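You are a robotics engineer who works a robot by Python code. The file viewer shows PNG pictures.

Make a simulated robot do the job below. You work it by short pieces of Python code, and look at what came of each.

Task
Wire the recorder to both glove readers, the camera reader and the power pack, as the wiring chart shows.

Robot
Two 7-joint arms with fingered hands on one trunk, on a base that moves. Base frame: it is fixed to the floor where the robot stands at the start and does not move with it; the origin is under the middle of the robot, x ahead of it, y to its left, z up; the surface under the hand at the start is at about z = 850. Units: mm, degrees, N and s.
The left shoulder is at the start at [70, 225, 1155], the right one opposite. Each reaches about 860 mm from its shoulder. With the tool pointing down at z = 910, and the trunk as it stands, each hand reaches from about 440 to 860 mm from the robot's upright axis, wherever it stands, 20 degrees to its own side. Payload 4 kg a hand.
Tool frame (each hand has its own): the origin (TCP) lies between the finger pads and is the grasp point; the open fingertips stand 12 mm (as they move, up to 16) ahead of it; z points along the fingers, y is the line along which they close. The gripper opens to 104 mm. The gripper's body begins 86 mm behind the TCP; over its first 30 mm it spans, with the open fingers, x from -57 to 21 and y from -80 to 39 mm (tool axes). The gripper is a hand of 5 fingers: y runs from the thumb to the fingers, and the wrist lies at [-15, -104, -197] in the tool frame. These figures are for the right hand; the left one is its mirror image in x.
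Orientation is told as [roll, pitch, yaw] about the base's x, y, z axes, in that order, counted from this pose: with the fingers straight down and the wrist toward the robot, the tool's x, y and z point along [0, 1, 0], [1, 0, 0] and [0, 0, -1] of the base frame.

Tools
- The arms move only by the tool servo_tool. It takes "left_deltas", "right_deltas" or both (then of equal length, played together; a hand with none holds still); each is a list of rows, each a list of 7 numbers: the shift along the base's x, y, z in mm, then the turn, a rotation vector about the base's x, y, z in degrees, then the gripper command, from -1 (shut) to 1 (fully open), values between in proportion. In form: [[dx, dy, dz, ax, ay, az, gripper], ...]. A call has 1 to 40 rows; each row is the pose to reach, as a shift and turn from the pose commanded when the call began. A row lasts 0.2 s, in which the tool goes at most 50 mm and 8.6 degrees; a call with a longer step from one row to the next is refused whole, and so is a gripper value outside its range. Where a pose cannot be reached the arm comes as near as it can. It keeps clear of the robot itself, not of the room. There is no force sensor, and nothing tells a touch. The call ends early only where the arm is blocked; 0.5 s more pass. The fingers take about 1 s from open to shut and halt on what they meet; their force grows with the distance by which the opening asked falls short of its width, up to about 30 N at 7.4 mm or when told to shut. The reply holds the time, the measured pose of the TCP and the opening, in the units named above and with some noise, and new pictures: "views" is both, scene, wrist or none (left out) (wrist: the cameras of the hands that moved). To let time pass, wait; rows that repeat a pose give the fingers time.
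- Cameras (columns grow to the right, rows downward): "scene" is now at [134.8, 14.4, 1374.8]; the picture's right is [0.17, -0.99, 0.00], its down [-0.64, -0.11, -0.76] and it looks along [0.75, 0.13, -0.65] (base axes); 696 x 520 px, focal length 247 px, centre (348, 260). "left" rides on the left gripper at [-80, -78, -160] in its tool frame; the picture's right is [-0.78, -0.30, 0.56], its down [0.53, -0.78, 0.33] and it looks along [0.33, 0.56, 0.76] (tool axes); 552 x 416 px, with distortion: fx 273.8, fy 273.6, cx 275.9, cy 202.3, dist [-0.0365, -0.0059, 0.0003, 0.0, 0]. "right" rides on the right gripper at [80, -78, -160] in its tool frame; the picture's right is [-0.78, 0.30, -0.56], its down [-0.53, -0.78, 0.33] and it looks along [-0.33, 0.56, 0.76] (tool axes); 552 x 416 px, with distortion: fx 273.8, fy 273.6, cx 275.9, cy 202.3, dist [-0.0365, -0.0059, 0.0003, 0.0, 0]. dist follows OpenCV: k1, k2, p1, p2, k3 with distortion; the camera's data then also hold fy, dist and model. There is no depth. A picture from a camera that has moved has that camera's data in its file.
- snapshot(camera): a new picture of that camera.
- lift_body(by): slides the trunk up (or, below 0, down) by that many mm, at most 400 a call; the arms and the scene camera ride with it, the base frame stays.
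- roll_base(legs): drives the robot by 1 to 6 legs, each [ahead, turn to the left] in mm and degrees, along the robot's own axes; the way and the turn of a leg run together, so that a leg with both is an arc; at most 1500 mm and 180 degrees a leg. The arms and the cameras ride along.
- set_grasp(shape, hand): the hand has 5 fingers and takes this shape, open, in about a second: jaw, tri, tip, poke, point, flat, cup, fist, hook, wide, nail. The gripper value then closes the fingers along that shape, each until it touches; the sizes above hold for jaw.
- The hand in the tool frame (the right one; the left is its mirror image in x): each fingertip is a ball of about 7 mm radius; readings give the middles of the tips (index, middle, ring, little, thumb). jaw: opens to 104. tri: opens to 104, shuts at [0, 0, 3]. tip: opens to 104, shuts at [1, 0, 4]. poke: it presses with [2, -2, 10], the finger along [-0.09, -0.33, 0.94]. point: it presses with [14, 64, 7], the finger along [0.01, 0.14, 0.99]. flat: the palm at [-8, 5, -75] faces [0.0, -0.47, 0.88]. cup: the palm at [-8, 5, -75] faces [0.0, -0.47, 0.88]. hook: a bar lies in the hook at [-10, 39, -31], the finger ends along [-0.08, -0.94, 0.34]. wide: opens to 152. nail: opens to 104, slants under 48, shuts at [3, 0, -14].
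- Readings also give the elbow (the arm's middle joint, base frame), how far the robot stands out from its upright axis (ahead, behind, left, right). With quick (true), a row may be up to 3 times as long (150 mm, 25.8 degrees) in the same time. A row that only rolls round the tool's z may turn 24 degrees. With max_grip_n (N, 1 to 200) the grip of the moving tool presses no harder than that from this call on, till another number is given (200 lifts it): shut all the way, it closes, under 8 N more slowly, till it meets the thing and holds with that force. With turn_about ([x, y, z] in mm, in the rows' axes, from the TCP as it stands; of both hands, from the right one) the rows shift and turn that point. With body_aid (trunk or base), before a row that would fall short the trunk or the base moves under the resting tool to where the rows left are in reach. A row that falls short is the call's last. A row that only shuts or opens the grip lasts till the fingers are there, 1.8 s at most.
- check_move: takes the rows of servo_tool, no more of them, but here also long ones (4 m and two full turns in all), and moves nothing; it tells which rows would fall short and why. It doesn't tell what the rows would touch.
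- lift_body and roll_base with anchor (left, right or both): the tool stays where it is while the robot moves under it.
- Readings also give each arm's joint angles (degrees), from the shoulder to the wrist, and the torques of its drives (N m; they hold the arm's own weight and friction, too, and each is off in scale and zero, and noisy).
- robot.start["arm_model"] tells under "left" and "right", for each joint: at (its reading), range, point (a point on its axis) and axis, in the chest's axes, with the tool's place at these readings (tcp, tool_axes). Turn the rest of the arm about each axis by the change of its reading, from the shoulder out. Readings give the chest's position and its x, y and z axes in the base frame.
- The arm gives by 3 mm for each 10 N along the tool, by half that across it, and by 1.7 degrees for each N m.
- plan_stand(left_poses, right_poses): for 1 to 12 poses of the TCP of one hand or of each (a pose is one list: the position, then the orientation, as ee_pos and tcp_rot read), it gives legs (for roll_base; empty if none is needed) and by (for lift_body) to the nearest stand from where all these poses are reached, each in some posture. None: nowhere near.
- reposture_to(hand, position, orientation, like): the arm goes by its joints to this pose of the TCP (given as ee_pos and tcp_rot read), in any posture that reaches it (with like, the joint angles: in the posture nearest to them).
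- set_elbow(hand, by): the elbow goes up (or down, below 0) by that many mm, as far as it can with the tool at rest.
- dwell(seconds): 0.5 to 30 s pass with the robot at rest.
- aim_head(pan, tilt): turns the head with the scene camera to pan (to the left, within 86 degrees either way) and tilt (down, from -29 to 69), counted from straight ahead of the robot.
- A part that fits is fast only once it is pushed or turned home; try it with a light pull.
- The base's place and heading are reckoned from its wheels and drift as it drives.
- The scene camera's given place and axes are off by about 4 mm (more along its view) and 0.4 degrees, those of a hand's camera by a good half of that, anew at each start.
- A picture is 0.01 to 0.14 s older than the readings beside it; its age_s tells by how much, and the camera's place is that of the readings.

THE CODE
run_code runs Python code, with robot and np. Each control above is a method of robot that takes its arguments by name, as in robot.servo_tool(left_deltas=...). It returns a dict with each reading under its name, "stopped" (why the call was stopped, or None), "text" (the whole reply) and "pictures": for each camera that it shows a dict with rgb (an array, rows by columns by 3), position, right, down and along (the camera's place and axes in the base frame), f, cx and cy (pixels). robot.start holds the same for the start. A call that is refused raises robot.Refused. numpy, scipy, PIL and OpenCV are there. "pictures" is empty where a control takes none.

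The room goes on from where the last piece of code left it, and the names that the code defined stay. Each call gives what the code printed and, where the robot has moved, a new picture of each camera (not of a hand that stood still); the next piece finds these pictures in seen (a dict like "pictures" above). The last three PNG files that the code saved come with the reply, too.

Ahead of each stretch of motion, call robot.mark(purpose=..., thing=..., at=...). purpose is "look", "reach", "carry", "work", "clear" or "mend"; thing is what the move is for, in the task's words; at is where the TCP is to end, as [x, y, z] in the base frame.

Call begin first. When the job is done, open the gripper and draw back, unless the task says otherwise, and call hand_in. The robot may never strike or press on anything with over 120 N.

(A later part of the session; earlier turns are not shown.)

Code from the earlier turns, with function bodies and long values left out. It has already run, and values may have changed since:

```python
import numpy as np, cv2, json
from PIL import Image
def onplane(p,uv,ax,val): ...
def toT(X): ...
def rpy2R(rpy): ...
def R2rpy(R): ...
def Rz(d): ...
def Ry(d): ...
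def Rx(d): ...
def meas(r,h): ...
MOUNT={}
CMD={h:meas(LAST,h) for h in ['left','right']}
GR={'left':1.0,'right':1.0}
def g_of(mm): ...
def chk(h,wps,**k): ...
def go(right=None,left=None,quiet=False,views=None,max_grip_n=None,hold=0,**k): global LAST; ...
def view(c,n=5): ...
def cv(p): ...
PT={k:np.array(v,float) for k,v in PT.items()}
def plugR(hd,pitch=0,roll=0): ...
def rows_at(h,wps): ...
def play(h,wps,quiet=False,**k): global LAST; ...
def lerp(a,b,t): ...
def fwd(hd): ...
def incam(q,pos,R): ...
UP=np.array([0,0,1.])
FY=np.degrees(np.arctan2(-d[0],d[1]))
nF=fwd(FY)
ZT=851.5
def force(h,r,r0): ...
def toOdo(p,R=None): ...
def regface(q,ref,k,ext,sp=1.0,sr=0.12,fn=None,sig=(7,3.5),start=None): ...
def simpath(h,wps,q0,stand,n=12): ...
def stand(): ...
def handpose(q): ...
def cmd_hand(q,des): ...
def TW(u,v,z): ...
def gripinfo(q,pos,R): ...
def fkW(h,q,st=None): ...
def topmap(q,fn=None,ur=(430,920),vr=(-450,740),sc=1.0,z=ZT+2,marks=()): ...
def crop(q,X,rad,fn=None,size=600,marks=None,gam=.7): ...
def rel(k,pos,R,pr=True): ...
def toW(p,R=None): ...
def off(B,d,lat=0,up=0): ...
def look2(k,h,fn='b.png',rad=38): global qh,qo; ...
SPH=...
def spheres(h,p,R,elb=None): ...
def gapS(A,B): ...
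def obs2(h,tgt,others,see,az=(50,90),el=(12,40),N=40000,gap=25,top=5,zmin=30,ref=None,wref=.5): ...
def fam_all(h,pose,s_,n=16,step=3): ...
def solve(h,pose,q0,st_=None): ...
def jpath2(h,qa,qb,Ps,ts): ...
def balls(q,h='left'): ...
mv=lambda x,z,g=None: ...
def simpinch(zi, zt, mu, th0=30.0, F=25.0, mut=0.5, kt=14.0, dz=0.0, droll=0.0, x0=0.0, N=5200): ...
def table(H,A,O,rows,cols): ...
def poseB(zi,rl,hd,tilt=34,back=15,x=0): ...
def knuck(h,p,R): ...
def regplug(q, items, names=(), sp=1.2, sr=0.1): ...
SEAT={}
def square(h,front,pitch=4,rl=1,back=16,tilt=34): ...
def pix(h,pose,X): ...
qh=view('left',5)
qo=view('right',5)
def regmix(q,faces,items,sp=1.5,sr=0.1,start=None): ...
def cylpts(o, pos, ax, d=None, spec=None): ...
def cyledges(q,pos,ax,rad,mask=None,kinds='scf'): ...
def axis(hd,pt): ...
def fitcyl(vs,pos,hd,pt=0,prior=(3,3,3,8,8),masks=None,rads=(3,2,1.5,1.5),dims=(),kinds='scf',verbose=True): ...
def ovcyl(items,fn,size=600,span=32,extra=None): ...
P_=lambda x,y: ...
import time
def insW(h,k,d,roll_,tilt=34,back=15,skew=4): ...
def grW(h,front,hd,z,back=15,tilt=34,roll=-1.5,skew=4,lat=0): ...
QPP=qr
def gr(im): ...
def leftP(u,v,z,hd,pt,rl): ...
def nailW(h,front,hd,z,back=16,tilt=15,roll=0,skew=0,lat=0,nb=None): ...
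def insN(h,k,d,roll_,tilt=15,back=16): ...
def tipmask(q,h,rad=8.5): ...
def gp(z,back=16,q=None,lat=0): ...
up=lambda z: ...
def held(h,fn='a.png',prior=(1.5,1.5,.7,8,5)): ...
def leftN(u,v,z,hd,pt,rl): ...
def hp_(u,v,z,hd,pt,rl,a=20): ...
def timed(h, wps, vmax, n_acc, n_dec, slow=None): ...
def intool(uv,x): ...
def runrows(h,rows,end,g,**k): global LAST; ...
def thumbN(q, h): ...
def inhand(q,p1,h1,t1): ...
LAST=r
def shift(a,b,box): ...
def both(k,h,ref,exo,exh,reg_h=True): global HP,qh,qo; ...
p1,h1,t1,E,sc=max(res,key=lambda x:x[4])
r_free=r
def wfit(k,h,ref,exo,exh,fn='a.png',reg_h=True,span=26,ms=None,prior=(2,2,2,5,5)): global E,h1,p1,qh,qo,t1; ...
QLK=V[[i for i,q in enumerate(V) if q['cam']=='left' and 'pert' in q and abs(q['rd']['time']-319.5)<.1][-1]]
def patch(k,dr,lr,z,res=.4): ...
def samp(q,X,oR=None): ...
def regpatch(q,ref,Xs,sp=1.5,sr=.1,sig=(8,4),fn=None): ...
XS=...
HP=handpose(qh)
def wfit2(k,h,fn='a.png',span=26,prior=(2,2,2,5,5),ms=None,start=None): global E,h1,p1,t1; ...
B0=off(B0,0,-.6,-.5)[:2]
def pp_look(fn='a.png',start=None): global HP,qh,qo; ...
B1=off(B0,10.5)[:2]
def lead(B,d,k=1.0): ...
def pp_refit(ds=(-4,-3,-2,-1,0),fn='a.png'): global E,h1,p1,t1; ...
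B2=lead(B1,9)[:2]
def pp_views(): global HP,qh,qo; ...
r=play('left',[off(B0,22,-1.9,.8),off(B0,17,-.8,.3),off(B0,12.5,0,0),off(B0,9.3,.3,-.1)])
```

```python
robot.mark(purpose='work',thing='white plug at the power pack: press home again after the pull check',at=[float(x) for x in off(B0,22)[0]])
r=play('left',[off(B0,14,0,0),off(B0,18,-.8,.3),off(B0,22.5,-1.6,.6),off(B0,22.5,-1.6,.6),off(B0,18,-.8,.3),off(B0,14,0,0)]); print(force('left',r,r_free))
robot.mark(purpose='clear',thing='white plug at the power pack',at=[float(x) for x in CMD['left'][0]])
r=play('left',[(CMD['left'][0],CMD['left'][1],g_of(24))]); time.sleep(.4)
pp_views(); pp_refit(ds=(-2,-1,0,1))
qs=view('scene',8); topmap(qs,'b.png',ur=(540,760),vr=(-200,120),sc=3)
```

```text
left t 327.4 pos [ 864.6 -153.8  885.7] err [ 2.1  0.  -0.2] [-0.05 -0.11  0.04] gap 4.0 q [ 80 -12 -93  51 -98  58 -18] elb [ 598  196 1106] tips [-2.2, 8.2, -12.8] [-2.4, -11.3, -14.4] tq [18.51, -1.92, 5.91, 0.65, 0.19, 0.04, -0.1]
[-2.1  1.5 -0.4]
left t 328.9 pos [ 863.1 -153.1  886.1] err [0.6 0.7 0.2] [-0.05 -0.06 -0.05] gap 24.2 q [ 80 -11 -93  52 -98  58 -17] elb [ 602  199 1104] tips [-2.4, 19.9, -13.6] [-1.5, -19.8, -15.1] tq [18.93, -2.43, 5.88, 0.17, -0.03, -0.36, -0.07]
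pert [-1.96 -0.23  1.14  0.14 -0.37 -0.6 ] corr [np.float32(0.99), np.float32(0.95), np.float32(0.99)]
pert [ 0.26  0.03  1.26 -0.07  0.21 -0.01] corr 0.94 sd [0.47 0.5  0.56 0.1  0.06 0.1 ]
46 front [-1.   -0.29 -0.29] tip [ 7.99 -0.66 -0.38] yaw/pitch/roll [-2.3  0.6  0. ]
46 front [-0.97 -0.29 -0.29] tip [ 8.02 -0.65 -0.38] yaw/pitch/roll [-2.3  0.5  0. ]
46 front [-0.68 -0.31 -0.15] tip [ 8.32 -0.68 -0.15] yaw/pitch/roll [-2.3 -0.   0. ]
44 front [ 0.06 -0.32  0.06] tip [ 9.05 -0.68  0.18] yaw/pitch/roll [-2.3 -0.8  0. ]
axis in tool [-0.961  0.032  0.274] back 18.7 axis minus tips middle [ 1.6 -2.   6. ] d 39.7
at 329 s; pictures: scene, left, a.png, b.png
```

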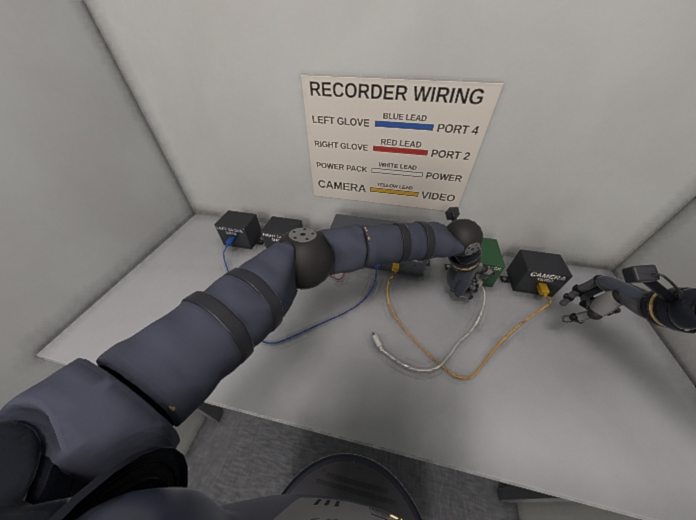

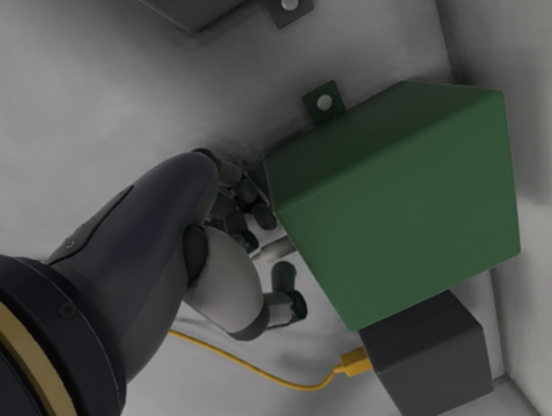

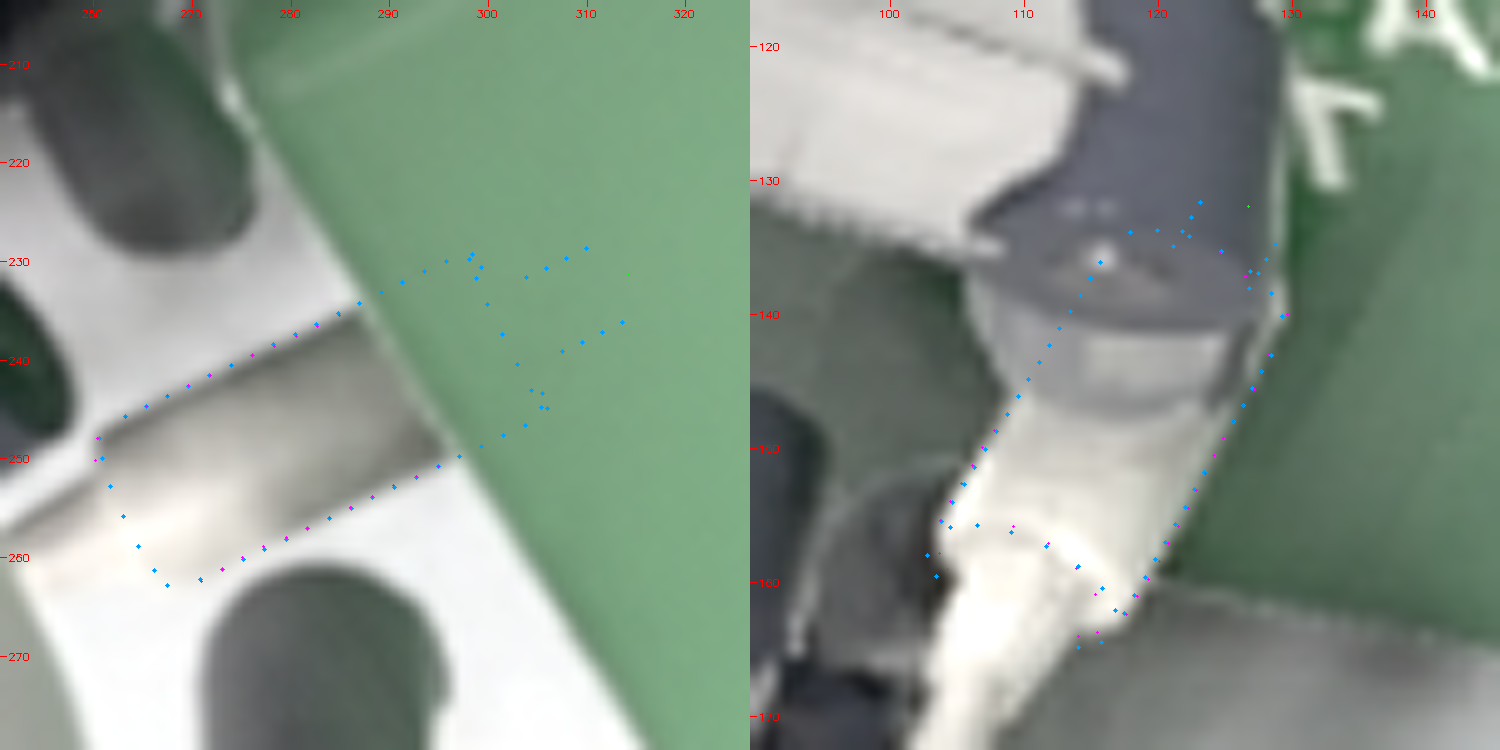

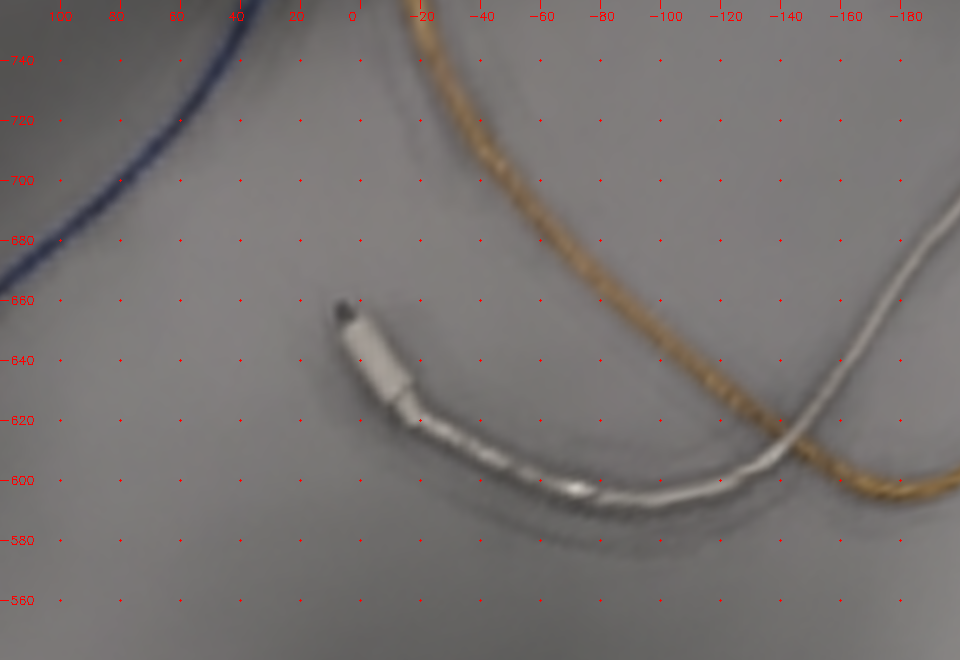

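```python
s0=stand(); Bf=TW(648,1,ZT+6)
for cz in (s0[3],1230,1290):
    P=toOdo(*nailW('right',Bf,38,6)); print('chest',cz,np.round(R2rpy(P[1]))); fam_all('right',P,(s0[0],s0[1],s0[2],cz),n=12,step=3)
```

```text
chest 1163.0 [ 15.   0. -52.]
  family
      [  79.    3. -107.  114. -126.  114.   -5.] [ 632. -231. 1095.] 107
      [ 109.  -13. -129.  114. -102.   81.    9.] [ 613. -143. 1254.] 107
      [ 120.  -23. -136.  114.  -93.   66.   11.] [ 572.  -91. 1301.] 107
  family
      [   4.  -16.  -48.  114.  -54. -115.   83.] [ 344. -129.  852.] 107
      [  -2.  -22.  -44.  114.  -61. -108.   78.] [ 311. -100.  861.] 107
chest 1230 [ 15.   0. -52.]
  family
      [  65.    5. -106.  107. -142.  115.  -12.] [ 605. -242. 1085.] 107
      [  87.   -6. -126.  107. -120.   95.    6.] [ 633. -184. 1199.] 106
      [ 105.  -23. -141.  107. -102.   70.   15.] [ 599.  -91. 1294.] 107
      [ 105.  -23. -141.  107. -102.   70.   15.] [ 599.  -91. 1294.] 107
  family
      [   4.   -9.  -51.  107.  -45. -110.   96.] [ 343. -170.  908.] 107
      [-11. -23. -39. 107. -62. -93.  83.] [267. -95. 934.] 107
      [-11. -23. -39. 107. -62. -93.  83.] [267. -95. 934.] 107
  family
      [  64.    5. -106.  107.   38. -115.  168.] [ 604. -243. 1083.] 107
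      [  69.    4. -110.  107.   43. -112.  172.] [ 614. -236. 1104.] 107
chest 1290 [ 15.   0. -52.]
  family
      [  46.    8.  -97.  100. -164.  114.  -26.] [ 546. -256. 1061.] 107
      [  67.    1. -118.  100. -139.  103.   -5.] [ 609. -219. 1154.] 107
      [  91.  -20. -144.  100. -111.   75.   14.] [ 613. -107. 1280.] 107
      [  93.  -23. -146.  100. -109.   72.   16.] [ 607.  -93. 1291.] 107
  family
      [   4.   -5.  -53.  100.  -40. -104.  106.] [ 344. -193.  964.] 107
      [  21.    5.  -70.  100.  -18. -114.  124.] [ 432. -241.  983.] 107
      [-14. -23. -34. 100. -63. -83.  89.] [253. -97. 995.] 107
      [-14. -23. -34. 100. -63. -83.  89.] [253. -97. 995.] 107
  family
      [  82.  -10. -134.  100.   58.  -88. -172.] [ 625. -160. 1232.] 107
      [  93.  -23. -146.  100.   71.  -72. -164.] [ 607.  -93. 1291.] 107
at 329 s; pictures: none, as the robot has not moved
```

```python
PK=toOdo(*nailW('right',Bf,38,6)); qpk=solve('right',PK,np.array([100,-8,-123,114,-110,92,5.])); ptsk=fkW('right',qpk)[2]
HVR=toOdo(*nailW('right',Bf,38,45,back=22)); qhv=solve('right',HVR,qpk)
INS=insN('right','pow',-10,60); qin=solve('right',INS,np.array([75,35,-85,89,-95,55,-28.]))
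oth=[spheres('right',*toW(*INS),fkW('right',qin)[2][3]),spheres('right',*toW(*PK),ptsk[3]),spheres('right',*toW(*HVR),fkW('right',qhv)[2][3])]
print('wrist',toT(ptsk[5]).round(),'elbow',toT(ptsk[3]).round())
see=np.array([PT['pow']+nF*0,PT['pow']-nF*85,PT['vid']+UP*25,PT['p4']])
out=obs2('left',PT['pow'],oth,see,az=(52,72),el=(24,42),N=50000,gap=45,top=8,zmin=45,ref=CMD['left'][1],wref=.6)
for o_ in out[:5]: solve('left',toOdo(o_[1],o_[2]),np.array([85,40,-100,100,-100,55,-20.]))
```

```text
ik [ 100.   -6. -123.  114. -108.   93.    6.] 0.3
   ik [ 104.   -4. -118.  118. -104.   95.    5.] 0.0
   ik [ 77.  37. -88.  92. -99.  60. -23.] 0.0
wrist [ 523.   52. 1029.] elbow [ 631. -178. 1208.]
[ 806.  -46. 1042.] [  72.   65. -141.] [[333.0, 136.0], [257.0, 113.0], [358.0, 122.0], [393.0, 55.0]] [ 65.  42. 312.  47.]
[754.  99. 928.] [-26.  47.  86.] [[454.0, 332.0], [377.0, 374.0], [456.0, 308.0], [417.0, 248.0]] [ 70.  39. 341.  46.]
[717.  77. 939.] [-28.  80.  80.] [[429.0, 222.0], [362.0, 256.0], [446.0, 214.0], [428.0, 164.0]] [ 72.  25. 361.  53.]
[748.  81. 939.] [-44.  60.  65.] [[409.0, 258.0], [351.0, 303.0], [415.0, 240.0], [383.0, 195.0]] [ 70.  34. 357.  54.]
[733.  77. 938.] [-29.  73.  88.] [[407.0, 257.0], [341.0, 286.0], [422.0, 246.0], [405.0, 196.0]] [ 70.  29. 363.  46.]
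[741.  82. 944.] [-53.  60.  51.] [[407.0, 229.0], [357.0, 280.0], [412.0, 212.0], [376.0, 172.0]] [ 70.  33. 362.  57.]
[719.  99. 959.] [-23.  54.  74.] [[478.0, 240.0], [413.0, 289.0], [476.0, 217.0], [432.0, 173.0]] [ 71.  41. 362.  51.]
[726.  79. 959.] [-57.  73.  50.] [[400.0, 206.0], [345.0, 247.0], [410.0, 193.0], [384.0, 150.0]] [ 71.  30. 373.  53.]
   ik [  88.   35.  -87.  110. -106.   45.   53.] 0.0
   ik [  94.   48. -103.  118. -108.   65.   -8.] 0.0
   ik [ 78.  62. -94. 119. -85.  38. -31.] 0.1
   ik [  86.   57.  -99.  120. -110.   46.  -17.] 0.3
   ik [  83.   59.  -96.  122. -103.   43.   -8.] 0.0
at 329 s; pictures: none, as the robot has not moved
```

```python
print(SPH.round())
OBS_L=toOdo(TW(748,84,941),rpy2R([-44,60,65]))+(None,)
P0,R0_=CMD['left']; a=(P0-R0_[:,2]*24+UP*2,R0_,None); b=(P0-R0_[:,2]*50+UP*22-nF*25,R0_,None)
m=lerp(b,OBS_L,.5); m=(toOdo(TW(768,-70,968)),m[1],None)
wL=[a,b,m,OBS_L]; simpath('left',wL,np.array(LAST['left_joint angles']),stand())
for w in wL:
    S=spheres('left',*toW(w[0],w[1])); T=np.array([toT(s[:3]) for s in S]); lo=T[:,2]-S[:,3]<945; print(toT(w[0]).round(),'umax low',(T[lo,0]+S[lo,3]).max().round() if lo.any() else '-','zmin',(T[:,2]-S[:,3]).min().round())
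txt=chk('left',wL,v=28)['text']
if txt.startswith('every'):
    robot.mark(purpose='clear',thing='white plug at the power pack (the left hand goes on to watch POWER)',at=[float(x) for x in OBS_L[0]])
    r=go(left=wL,v=28); time.sleep(.5)
    qr=view('right',8); ql=view('left',8); qs=view('scene',6); regface(qr,QPP,'PP',(46,-46,12,44)); qr['sgn']=-1
    res=[fitcyl([qr],PT['PP']+nF*d,FY-2,0,prior=(1.5,.3,.3,3,2),rads=(1.5,1.2,1),kinds='scf',verbose=False) for d in (-2,-1,0,1)]
    for x in res: print(round(x[4]),end=' '); rel('PP',x[0],plugR(x[1],x[2],0))
    x=max(res,key=lambda x:x[4]); ovcyl([(qr,x[0],x[1],x[2],x[3][0])],'a.png',span=26,size=700); Image.fromarray(np.hstack([crop(qr,PT['PP']-nF*9,24,size=700),crop(ql,PT['pow'],60,size=700,marks=np.array([PT[k] for k in ('pow','vid','p4','p3')]))])).save('b.png')
```

```text
[[   0.  -20.    0.    9.]
 [   0.  -32.  -25.   12.]
 [   0.  -45.  -55.   18.]
 [  -5.  -45.  -90.   28.]
 [   0.   20.    2.    9.]
 [   3.   32.  -25.   11.]
 [   8.   30.  -60.   15.]
 [ -15.   15.  -45.   22.]
 [ -38.   12.  -55.   22.]
 [ -15.    5.  -90.   35.]
 [ -40.    0.  -95.   25.]
 [ -15.  -25. -120.   38.]
 [ -15.  -60. -150.   42.]
 [ -15. -104. -197.   52.]
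 [  80.  -78. -160.   22.]
 [  45.  -72. -155.   12.]]
  q [ 82.  -6. -93.  59. -99.  59. -14.] err 0.0 elbow [ 626.  162. 1115.] v range 136.0 162.0 cam 107
  q [  85.    1.  -92.   74. -100.   62.   -6.] err 0.0 elbow [ 633.  202. 1135.] v range 166.0 202.0 cam 107
  q [  88.   28.  -92.  106. -106.   60.   -2.] err 0.3 elbow [ 603.  355. 1154.] v range 217.0 355.0 cam 107
  q [  84.   57.  -95.  120. -108.   48.  -19.] err 0.0 elbow [ 495.  483. 1140.] v range 369.0 483.0 cam 107
[ 836. -223.  899.] umax low 846.0 zmin 872.0
[ 805. -201.  932.] umax low 815.0 zmin 905.0
[768. -64. 968.] umax low 780.0 zmin 940.0
[747.  90. 941.] umax low 763.0 zmin 912.0
16 rows: every row is in reach
left fingertips at the last pose, as now bent (base frame): [[734.0, 188.0, 929.0], [707.0, 205.0, 959.0], [688.0, 208.0, 959.0], [675.0, 208.0, 957.0], [725.0, 172.0, 964.0]]
left t 332.5 pos [734.8 167.7 940.4] err [ 1.1  0.1 -0.6] [ 0.02  0.05 -0.04] gap 24.2 q [  82   57  -93  120 -109   48  -19] elb [ 441  531 1137]
pert [ 0.07  0.43  0.11 -0.08 -0.01  0.08] corr 0.996 sd [0.37 0.45 0.46 0.09 0.06 0.08]
38 front [-0.22 -0.01  0.15] tip [ 8.78 -0.22  0.25] yaw/pitch/roll [-1.3 -0.6  0. ]
39 front [0.14 0.02 0.1 ] tip [ 9.14 -0.2   0.25] yaw/pitch/roll [-1.4 -0.9  0. ]
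39 front [0.23 0.06 0.06] tip [ 9.22 -0.16  0.22] yaw/pitch/roll [-1.4 -1.1  0. ]
39 front [0.34 0.1  0.01] tip [ 9.33 -0.12  0.21] yaw/pitch/roll [-1.4 -1.2  0. ]
at 333 s; pictures: scene, left, a.png, b.png
```

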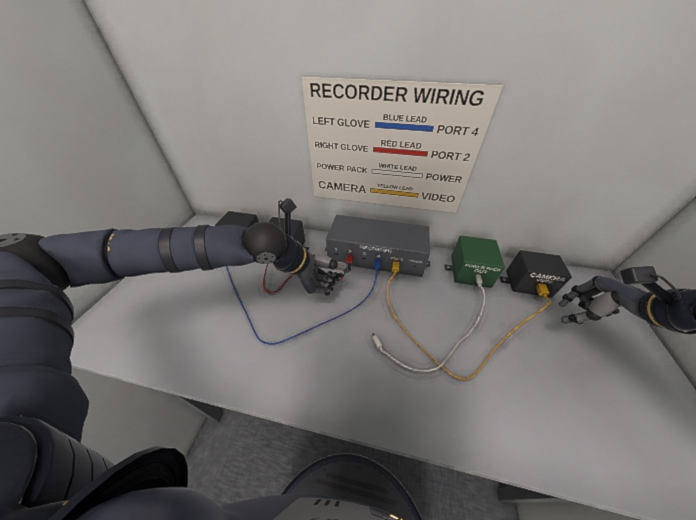

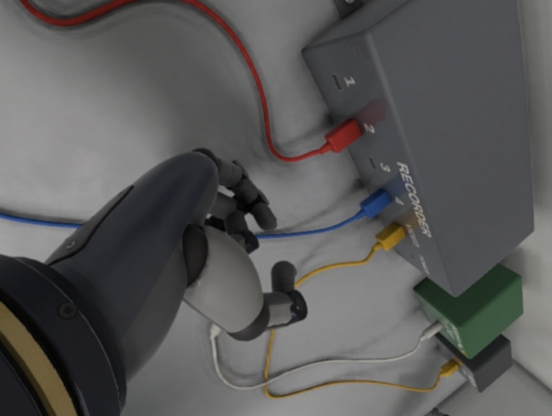

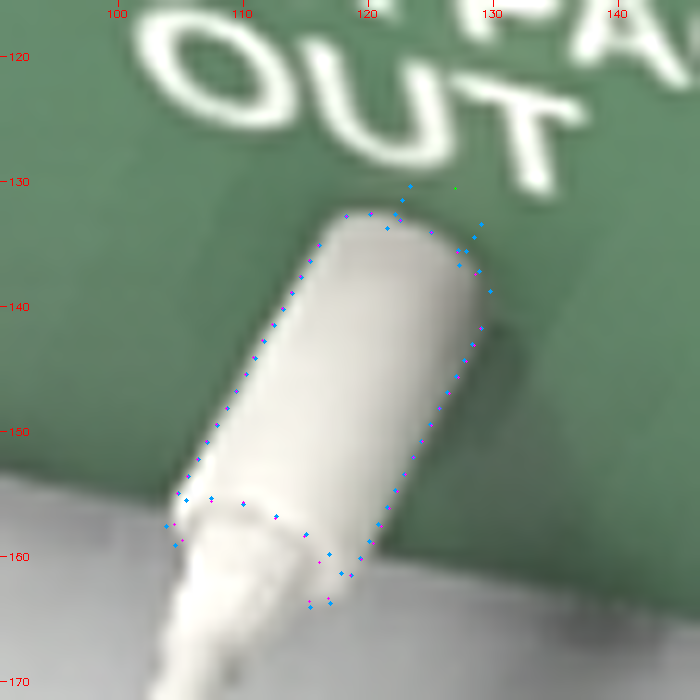

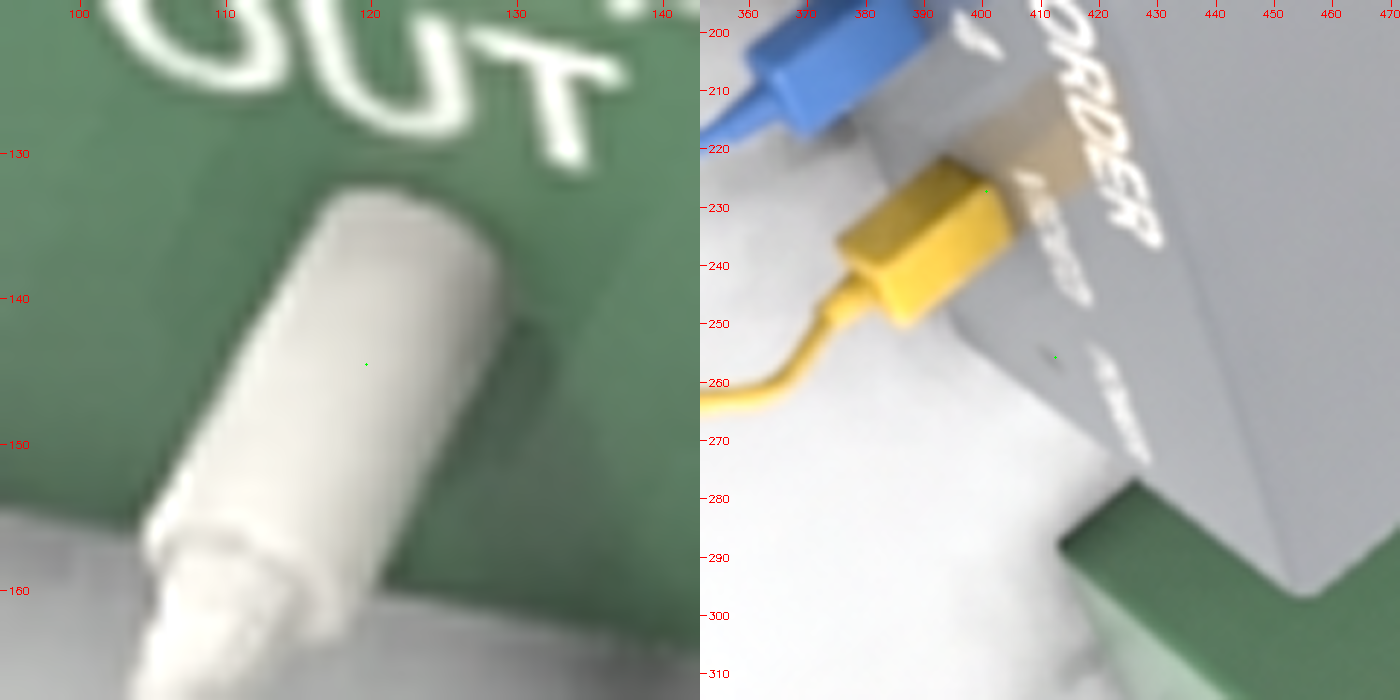

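```python
QLP=ql; SEAT['PP']=(x[0],x[1],x[2]); s0=stand()
HVR=toOdo(*nailW('right',Bf,38,45,back=22))+(g_of(22),); qR=np.array(LAST['right_joint angles']); qhv=solve('right',HVR,np.array([104,-4,-118,118,-104,95,5.]))
Ps=[toOdo(TW(*x)) for x in ((745,-360,965),(705,-235,985),(660,-95,965),(634,-20,915))]
wR=jpath2('right',qR,qhv,Ps,(.1,.38,.72,.95)); wR=[(w[0],w[1],g_of(gm)) for w,gm in zip(wR,(85,55,26,22))]+[HVR]
simpath('right',wR,qR,s0); SL=spheres('left',*toW(*CMD['left']))
for w in wR: S=spheres('right',*toW(w[0],w[1])); print(toT(w[0]).round(),'zmin',(S[:,2]-S[:,3]).min().round(),'left',gapS(S,SL).round())
txt=chk('right',wR,v=40)['text']
```

```text
ik [ 104.   -4. -119.  118. -105.   95.    6.] 0.0
      [  99.   87. -104.  119. -111.   48. -110.] [ 745. -354.  965.] [ 25.   3. -14.]
      [ 108.   73. -108.  130. -109.   63.  -74.] [ 705. -229.  985.] [ 28.  18. -24.]
      [ 115.   31. -114.  132. -106.   80.  -31.] [660. -89. 965.] [ 14.  12. -35.]
      [ 111.   -1. -118.  123. -105.   92.   -1.] [634. -14. 915.] [ 15.  -1. -44.]
  q [  95.   87. -100.  118. -111.   48. -110.] err 0.0 elbow [ 351. -563. 1166.] v range -563.0 -562.0 cam 107
  q [  98.   74.  -97.  130. -110.   66.  -75.] err 0.0 elbow [ 422. -545. 1179.] v range -562.0 -545.0 cam 107
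  q [  99.   35.  -98.  132. -112.   94.  -35.] err 0.0 elbow [ 589. -404. 1207.] v range -540.0 -404.0 cam 107
  q [  93.    6. -105.  123. -116.  111.   -8.] err 0.0 elbow [ 639. -247. 1177.] v range -391.0 -247.0 cam 107
  q [  88.    3. -107.  118. -116.  112.   -1.] err 0.0 elbow [ 638. -227. 1147.] v range -245.0 -227.0 cam 106
[ 745. -354.  965.] zmin 953.0 left 411.0
[ 705. -229.  985.] zmin 968.0 left 290.0
[660. -89. 965.] zmin 950.0 left 168.0
[634. -14. 915.] zmin 904.0 left 79.0
[629.  -5. 882.] zmin 871.0 left 66.0
14 rows: every row is in reach
right fingertips at the last pose, as now bent (base frame): [[639.0, 45.0, 878.0], [607.0, 51.0, 925.0], [591.0, 43.0, 928.0], [580.0, 36.0, 932.0], [613.0, 79.0, 879.0]]
at 333 s; pictures: scene
```

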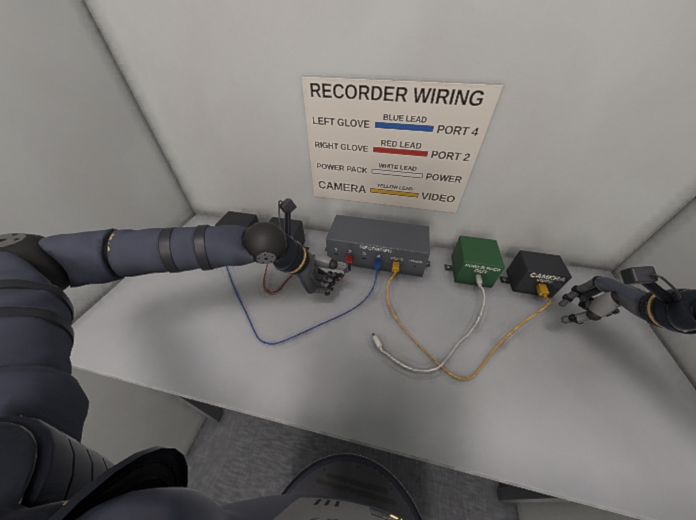

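```python
robot.mark(purpose='reach',thing='second plug of the white lead',at=[float(x) for x in HVR[0]])
r=robot.set_grasp(shape='nail',hand='right'); LAST=r; GR['right']=1.0
r=go(right=wR,v=40); print(r['right_fingertips'],r['stands out'])
time.sleep(.5); qr=view('right',8); QH=qr; bl=balls(qr,'right')
Image.fromarray(crop(qr,bl.mean(0),60,marks=np.vstack([bl,Bf,Bf-fwd(38)*28]),gam=.7,size=900)).save('b.png')
```

```text
right t 336.6 pos [623.9  60.8 882. ] err [-2.6 -0.4  0.3] [ 0.14 -0.02 -0.16] gap 22.5 q [  98   -1 -114  118 -109  102    4] elb [ 653 -140 1197]
[[2.9, 17.3, -14.3], [-8.9, -3.6, -46.9], [-25.0, -7.1, -54.4], [-35.6, -7.8, -62.7], [2.3, -19.1, -15.1]] [528.0, 270.0, 557.0, 308.0]
at 337 s; pictures: scene, right, b.png
```

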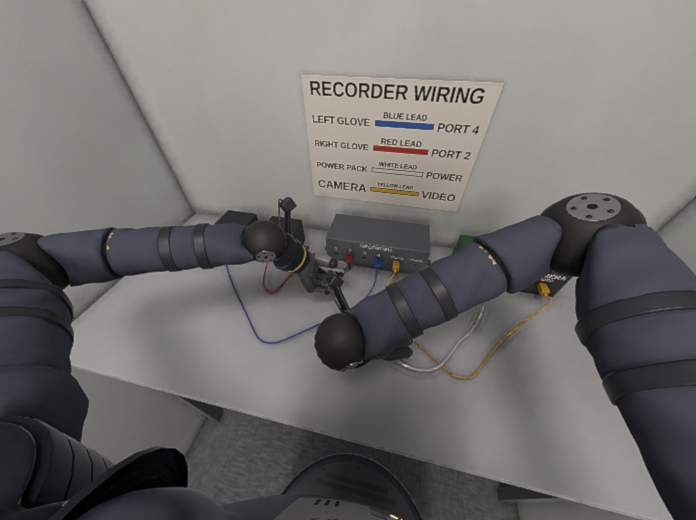

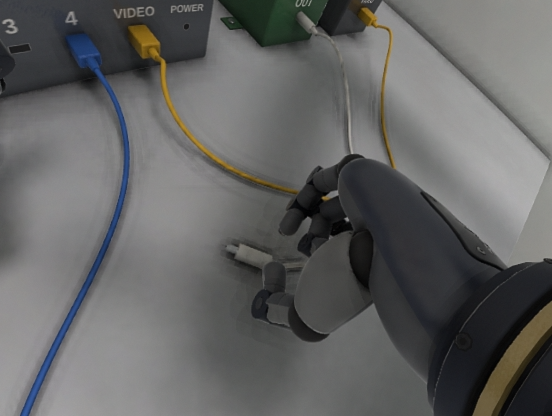

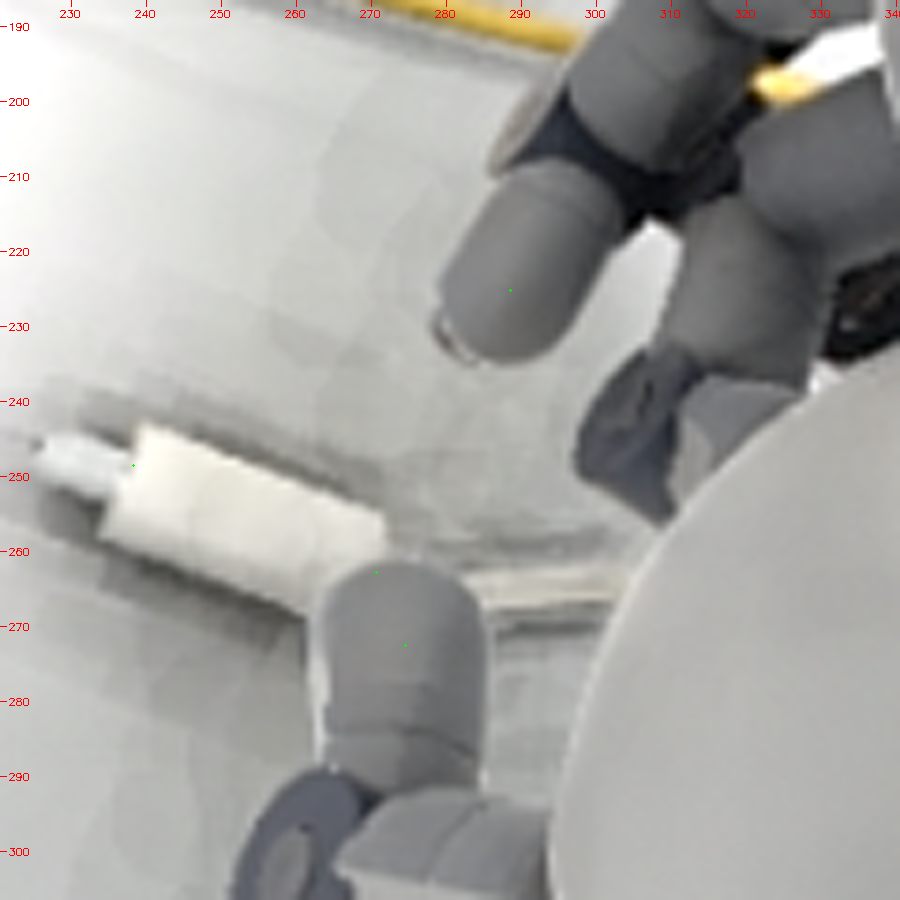

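```python
mk=tipmask(qr,'right',7.5); F=onplane(cv(qr),(237,250.3),2,ZT+6); qr['sgn']=-1
p1,h1,t1,E1,sc=fitcyl([qr],F,40,0,prior=(3,3,.05,8,.05),masks=[mk],rads=(3,2,1.5,1))
ovcyl([(qr,p1,h1,t1,E1[0])],'a.png',span=26,size=700); print(handpose(qr)[0].round(1),toW(*CMD['right'])[0].round(1),balls(qr,'right')[:,2]-ZT)
W1=p1.copy(); H1=h1; NBR=np.array([2.7,-.6,-14.6])
def gp(z,back=16,q=None,lat=0): return cmd_hand(q or QH,nailW('right',W1,H1,z,back=back,tilt=15,lat=lat,nb=NBR))+(None,)
G0=gp(5.2); print((G0[0]-CMD['right'][0]).round(1)); print(robot.check_move(right_deltas=[[float(x) for x in w] for w in rows_at('right',[gp(39,20),gp(26,17.5),gp(15,16),gp(8.5),G0])[0]])['text'][:200])
```

```text
cyl [647.9   3.1 857.5] [40.8  0. ] [45] score 35
[625.8  55.9 880.5] [627.6  55.7 881.7] [43.528 44.227]
[  7.4   4.9 -38.6]
every row is in reach
right fingertips at the last pose, as now bent (base frame): [[644.0, 52.0, 858.0], [614.0, 56.0, 886.0], [599.0, 46.0, 890.0], [589.0, 39.0, 894.0], [619.0, 79.0, 858.0]]
at 337 s; pictures: scene, a.png
```

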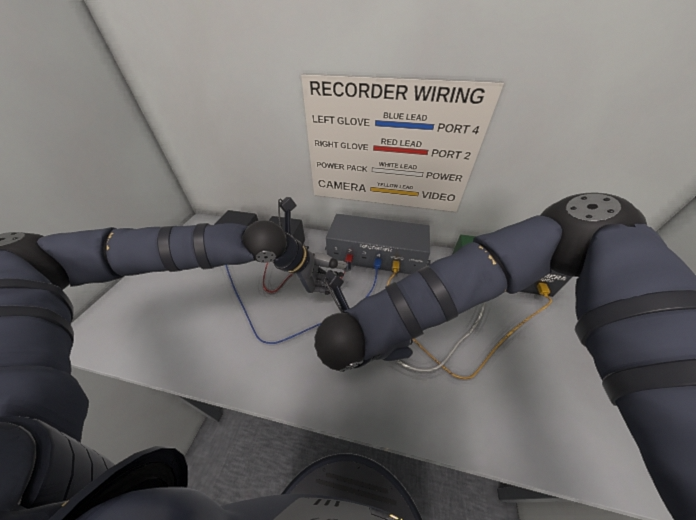

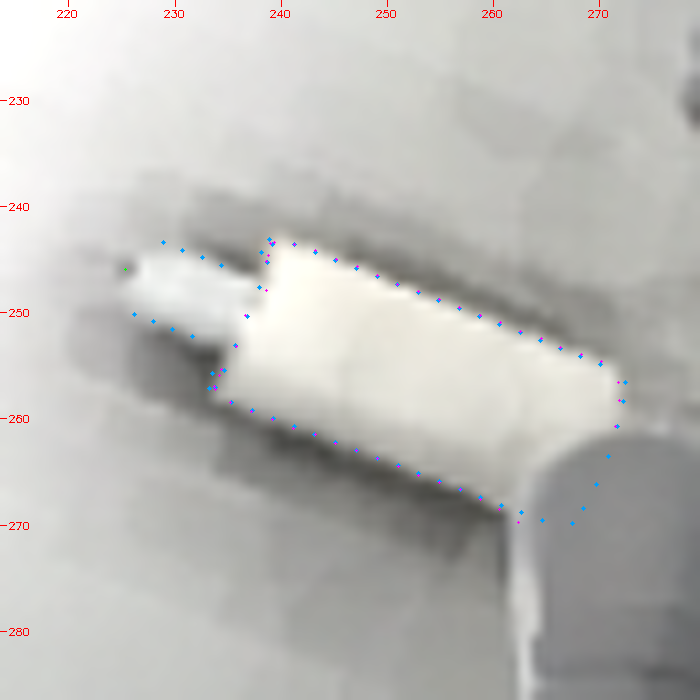

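```python
G0=gp(3.0); r0=LAST; print(G0[0].round(1))
robot.mark(purpose='reach',thing='second plug of the white lead',at=[float(x) for x in G0[0]])
r=play('right',[gp(37,20),gp(24,17.5),gp(13,16),gp(6),G0]); print(force('right',r,r0))
time.sleep(.4); qr=view('right',6); mk=tipmask(qr,'right',7.5); qr['sgn']=-1
p1,h1,t1,E1,sc=fitcyl([qr],W1,H1,0,prior=(3,3,.05,8,.05),masks=[mk]); gripinfo(qr,p1,plugR(h1,t1,0)); print(balls(qr,'right')[:,2]-ZT, 'raw',(np.array(r['right_fingertips'])[[0,4]]@meas(r,'right')[1].T+meas(r,'right')[0])[:,2]-ZT)
ovcyl([(qr,p1,h1,t1,E1[0])],'a.png',span=34,size=800,extra=balls(qr,'right'))
```

```text
[633.9  66.2 840.9]
right t 338.1 pos [632.5  67.5 843.2] err [-1.4  1.3  2.3] [ 0.17  0.01 -0.2 ] gap 22.9 q [  91   -1 -117  114 -117  101    1] elb [ 656 -137 1165] tips [2.9, 17.3, -14.3] [1.7, -18.9, -15.9] tq [13.62, 0.23, 4.13, 2.32, -0.08, 0.46, -0.2]
[-0.1 -0.4 -2.3]
cyl [647.4   3.6 857.5] [41.4 -0. ] [43] score 28
hand [633.7  61.1 841.7] index, thumb in the plug frame [[-15.1, -18.4, -1.2], [-16.2, 17.8, -0.0]]
[4.768 5.979] raw [6.263 7.498]
at 338 s; pictures: scene, right, a.png
```

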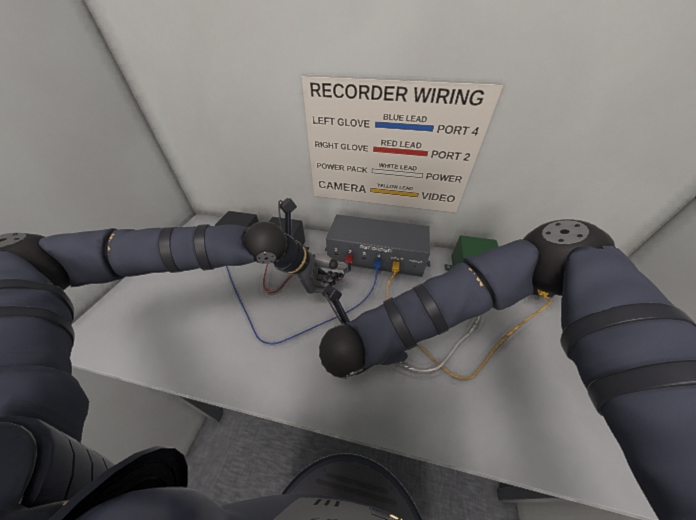

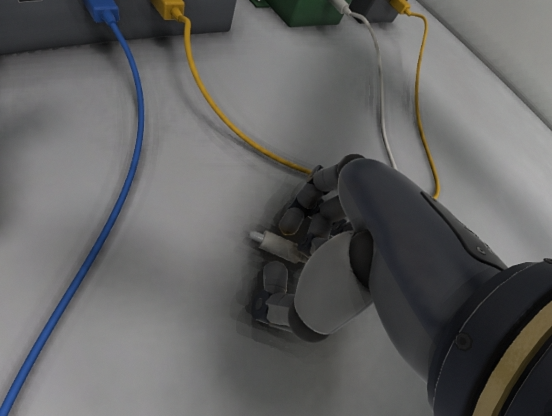

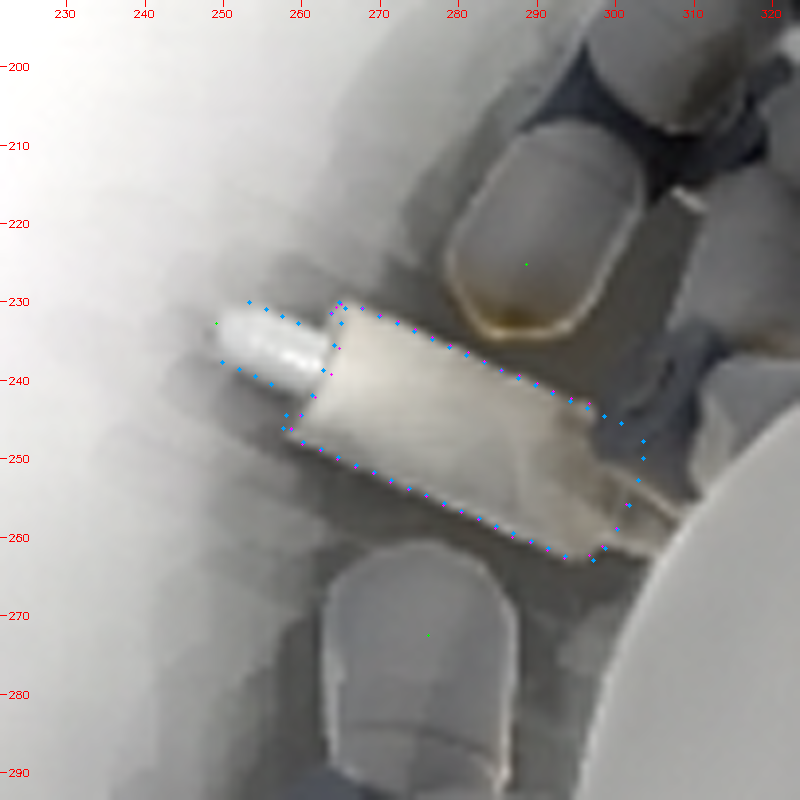

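```python
G1=gp(2.0)
r=play('right',[(G1[0],G1[1],None),(G1[0],G1[1],-1.0)],max_grip_n=8); time.sleep(.3)
qr=view('right',6); mk=tipmask(qr,'right',7); qr['sgn']=-1; l_=np.array([-np.sin(np.radians(h1)),np.cos(np.radians(h1)),0])
p1,h1,t1,E1,sc=max((fitcyl([qr],p1+l_*d,h1,0,prior=(3,3,.05,8,.05),masks=[mk],verbose=False) for d in (-2,0,2)),key=lambda x:x[4]); print(toT(p1).round(1),h1,sc); inhand(qr,p1,h1,t1)
QG=qr; PG=(p1.copy(),h1,t1); HELD=incam(QG,PG[0],plugR(PG[1],0,0)); tp=np.array(r['right_fingertips']); dd=np.linalg.norm(tp[0]-tp[4])
if 21.5<dd<25:
    up=lambda z:(G1[0]+np.array([0,0,z]),G1[1],None)
    robot.mark(purpose='carry',thing='second white plug to the POWER socket',at=[float(x) for x in up(38)[0]])
    r=play('right',[up(6),up(13),up(21),up(29),up(38)]); qr,p1,h1,t1=held('right')
else: ovcyl([(qr,p1,h1,t1,E1[0])],'a.png',span=30,size=800,extra=balls(qr,'right'))
```

```text
right t 339.4 pos [632.7  66.  842.5] err [-1.2 -0.2  2.6] [ 0.09 -0.06 -0.2 ] gap 9.3 q [  91   -1 -117  114 -117  101    1] elb [ 653 -136 1165] tips [3.7, 9.8, -13.8] [2.6, -12.4, -15.7] tq [13.33, 0.06, 4.23, 1.98, -0.04, 0.28, -0.21]
[645.2   5.5 857.5] 46.91733111659545 19.76434982086219
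axis in tool [ 0.96  -0.107  0.258] back 14.2 axis minus tips middle [-0.3 -1.   0.9] d 22.3
right t 340.9 pos [633.5  67.7 878.1] err [-0.4  1.5  0.2] [ 0.03  0.02 -0.2 ] gap 6.2 q [  95    0 -113  117 -113  103   -1] elb [ 654 -148 1188] tips [3.5, 10.8, -12.8] [2.6, -13.6, -15.1] tq [15.11, 1.23, 5.54, 2.07, -0.16, 0.71, -0.24]
cyl [646.6   6.1 893.1] [48.3 -3.7] [34] score 21
hand [634.9  61.3 879. ] index, thumb in the plug frame [[-15.5, -13.3, 0.2], [-13.7, 11.1, 2.1]]
d 24.5
at 341 s; pictures: scene, right, a.png
```

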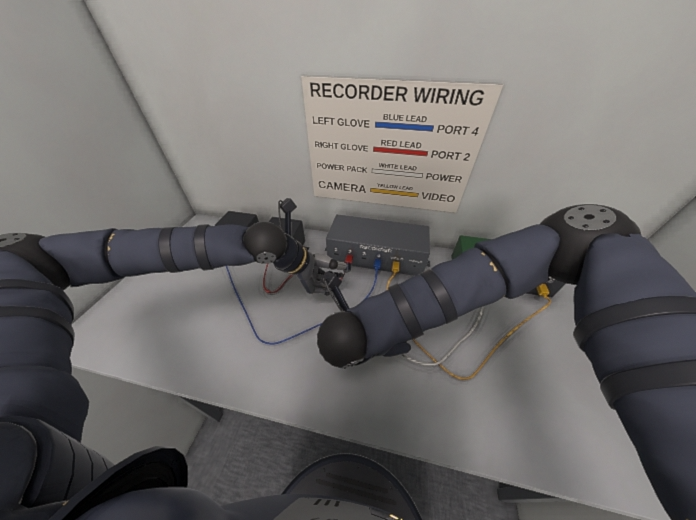

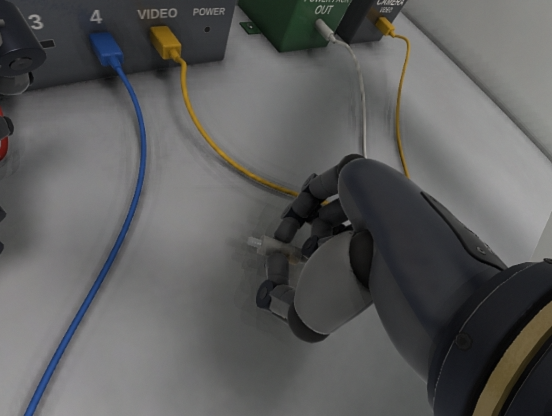

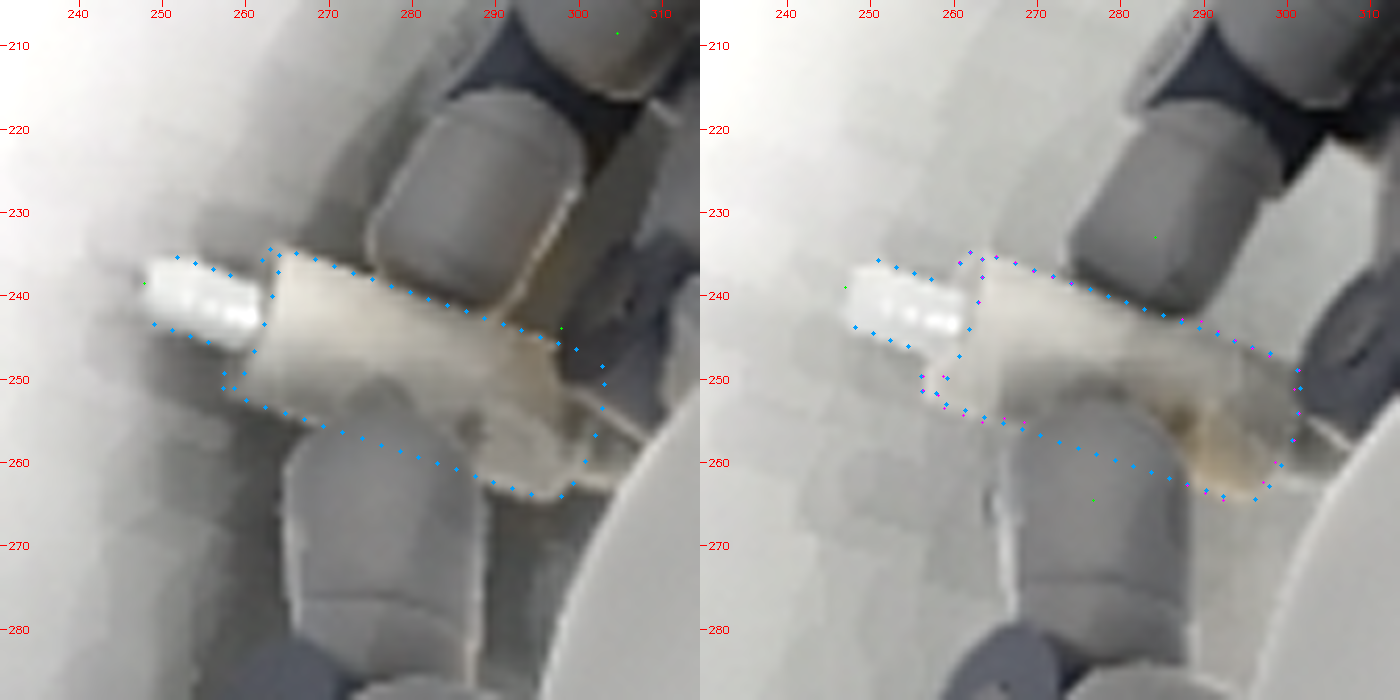

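```python
HELD=incam(qr,p1,plugR(h1,0.5*t1,0)); s0=stand()
hp=handpose(qr); ax_t=hp[1].T@axis(h1,-1.5); fr_t=hp[1].T@(p1-hp[0]); print(ax_t.round(3),fr_t.round(1))
Rp_t=hp[1].T@plugR(h1,-1.5,0)
def rightP(u,v,z,hd,rl,pt=0):
    R=Rz(hd)@Ry(pt)@Rx(rl)@Rp_t.T; return toOdo(TW(u,v,z)-R@fr_t,R)+(None,)
f_=toT(PT['pow']-nF*55+UP*5)
LK=rightP(*f_,FY+2,58)
wR=[rightP(668,-8,920,40,10),rightP(730,-55,926,22,36),rightP(782,-75,906,FY+5,54),LK]
simpath('right',wR,np.array(LAST['right_joint angles']),s0); SL=spheres('left',*toW(*CMD['left']))
for w in wR:
    P=toW(w[0],w[1]); S=spheres('right',*P); print(toT(w[0]).round(),'left',gapS(S,SL).round(),'PIP',toT(P[0]+P[1]@[6,38,-42]).round(),'cam',toT(P[0]+P[1]@MOUNT['right'][0]).round())
txt=chk('right',wR,v=26,w=6.5)['text']
if txt.startswith('every'):
    robot.mark(purpose='carry',thing='second white plug to the POWER socket',at=[float(x) for x in LK[0]])
    r=go(right=wR,v=26,w=6.5,max_grip_n=16); time.sleep(.6); look2('pow','right',rad=80); print(r['right_fingertips'])
```

```text
[ 0.964 -0.13   0.23 ] [ 16.9  -4.4 -10. ]
  q [  96.    9. -106.  115. -105.  100.   -5.] err 0.1 elbow [ 636. -264. 1196.] v range -264.0 -219.0 cam 107
  q [ 91.  30. -97. 110. -98.  84. -11.] err 0.0 elbow [ 605. -380. 1167.] v range -380.0 -276.0 cam 107
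  q [ 82.  38. -92. 102. -95.  68. -16.] err 0.2 elbow [ 579. -421. 1130.] v range -421.0 -385.0 cam 107
  q [ 80.  38. -91.  98. -94.  64. -17.] err 0.0 elbow [ 578. -421. 1119.] v range -421.0 -421.0 cam 107
[656. -10. 906.] left 80.0 PIP [673. -57. 941.] cam [ 676.   48. 1090.]
[714. -47. 913.] left 101.0 PIP [ 721. -108.  926.] cam [ 777.  -80. 1097.]
[766. -61. 896.] left 123.0 PIP [ 763. -123.  891.] cam [ 827. -160. 1057.]
[788. -60. 888.] left 132.0 PIP [ 781. -122.  879.] cam [ 844. -174. 1042.]
13 rows: every row is in reach
right fingertips at the last pose, as now bent (base frame): [[791.0, 5.0, 886.0], [774.0, -20.0, 921.0], [757.0, -23.0, 926.0], [746.0, -26.0, 930.0], [790.0, 16.0, 907.0]]
right t 343.9 pos [789.2  21.8 887. ] err [-0.7 -0.4 -0.6] [ 0.33  0.11 -0.13] gap 5.5 q [ 79  38 -90  98 -94  65 -17] elb [ 615 -358 1114]
[[3.5, 8.2, -13.5], [-9.5, -1.9, -59.2], [-24.6, -4.5, -66.1], [-36.9, -5.5, -70.1], [2.6, -13.6, -15.1]]
at 344 s; pictures: scene, right, b.png
```

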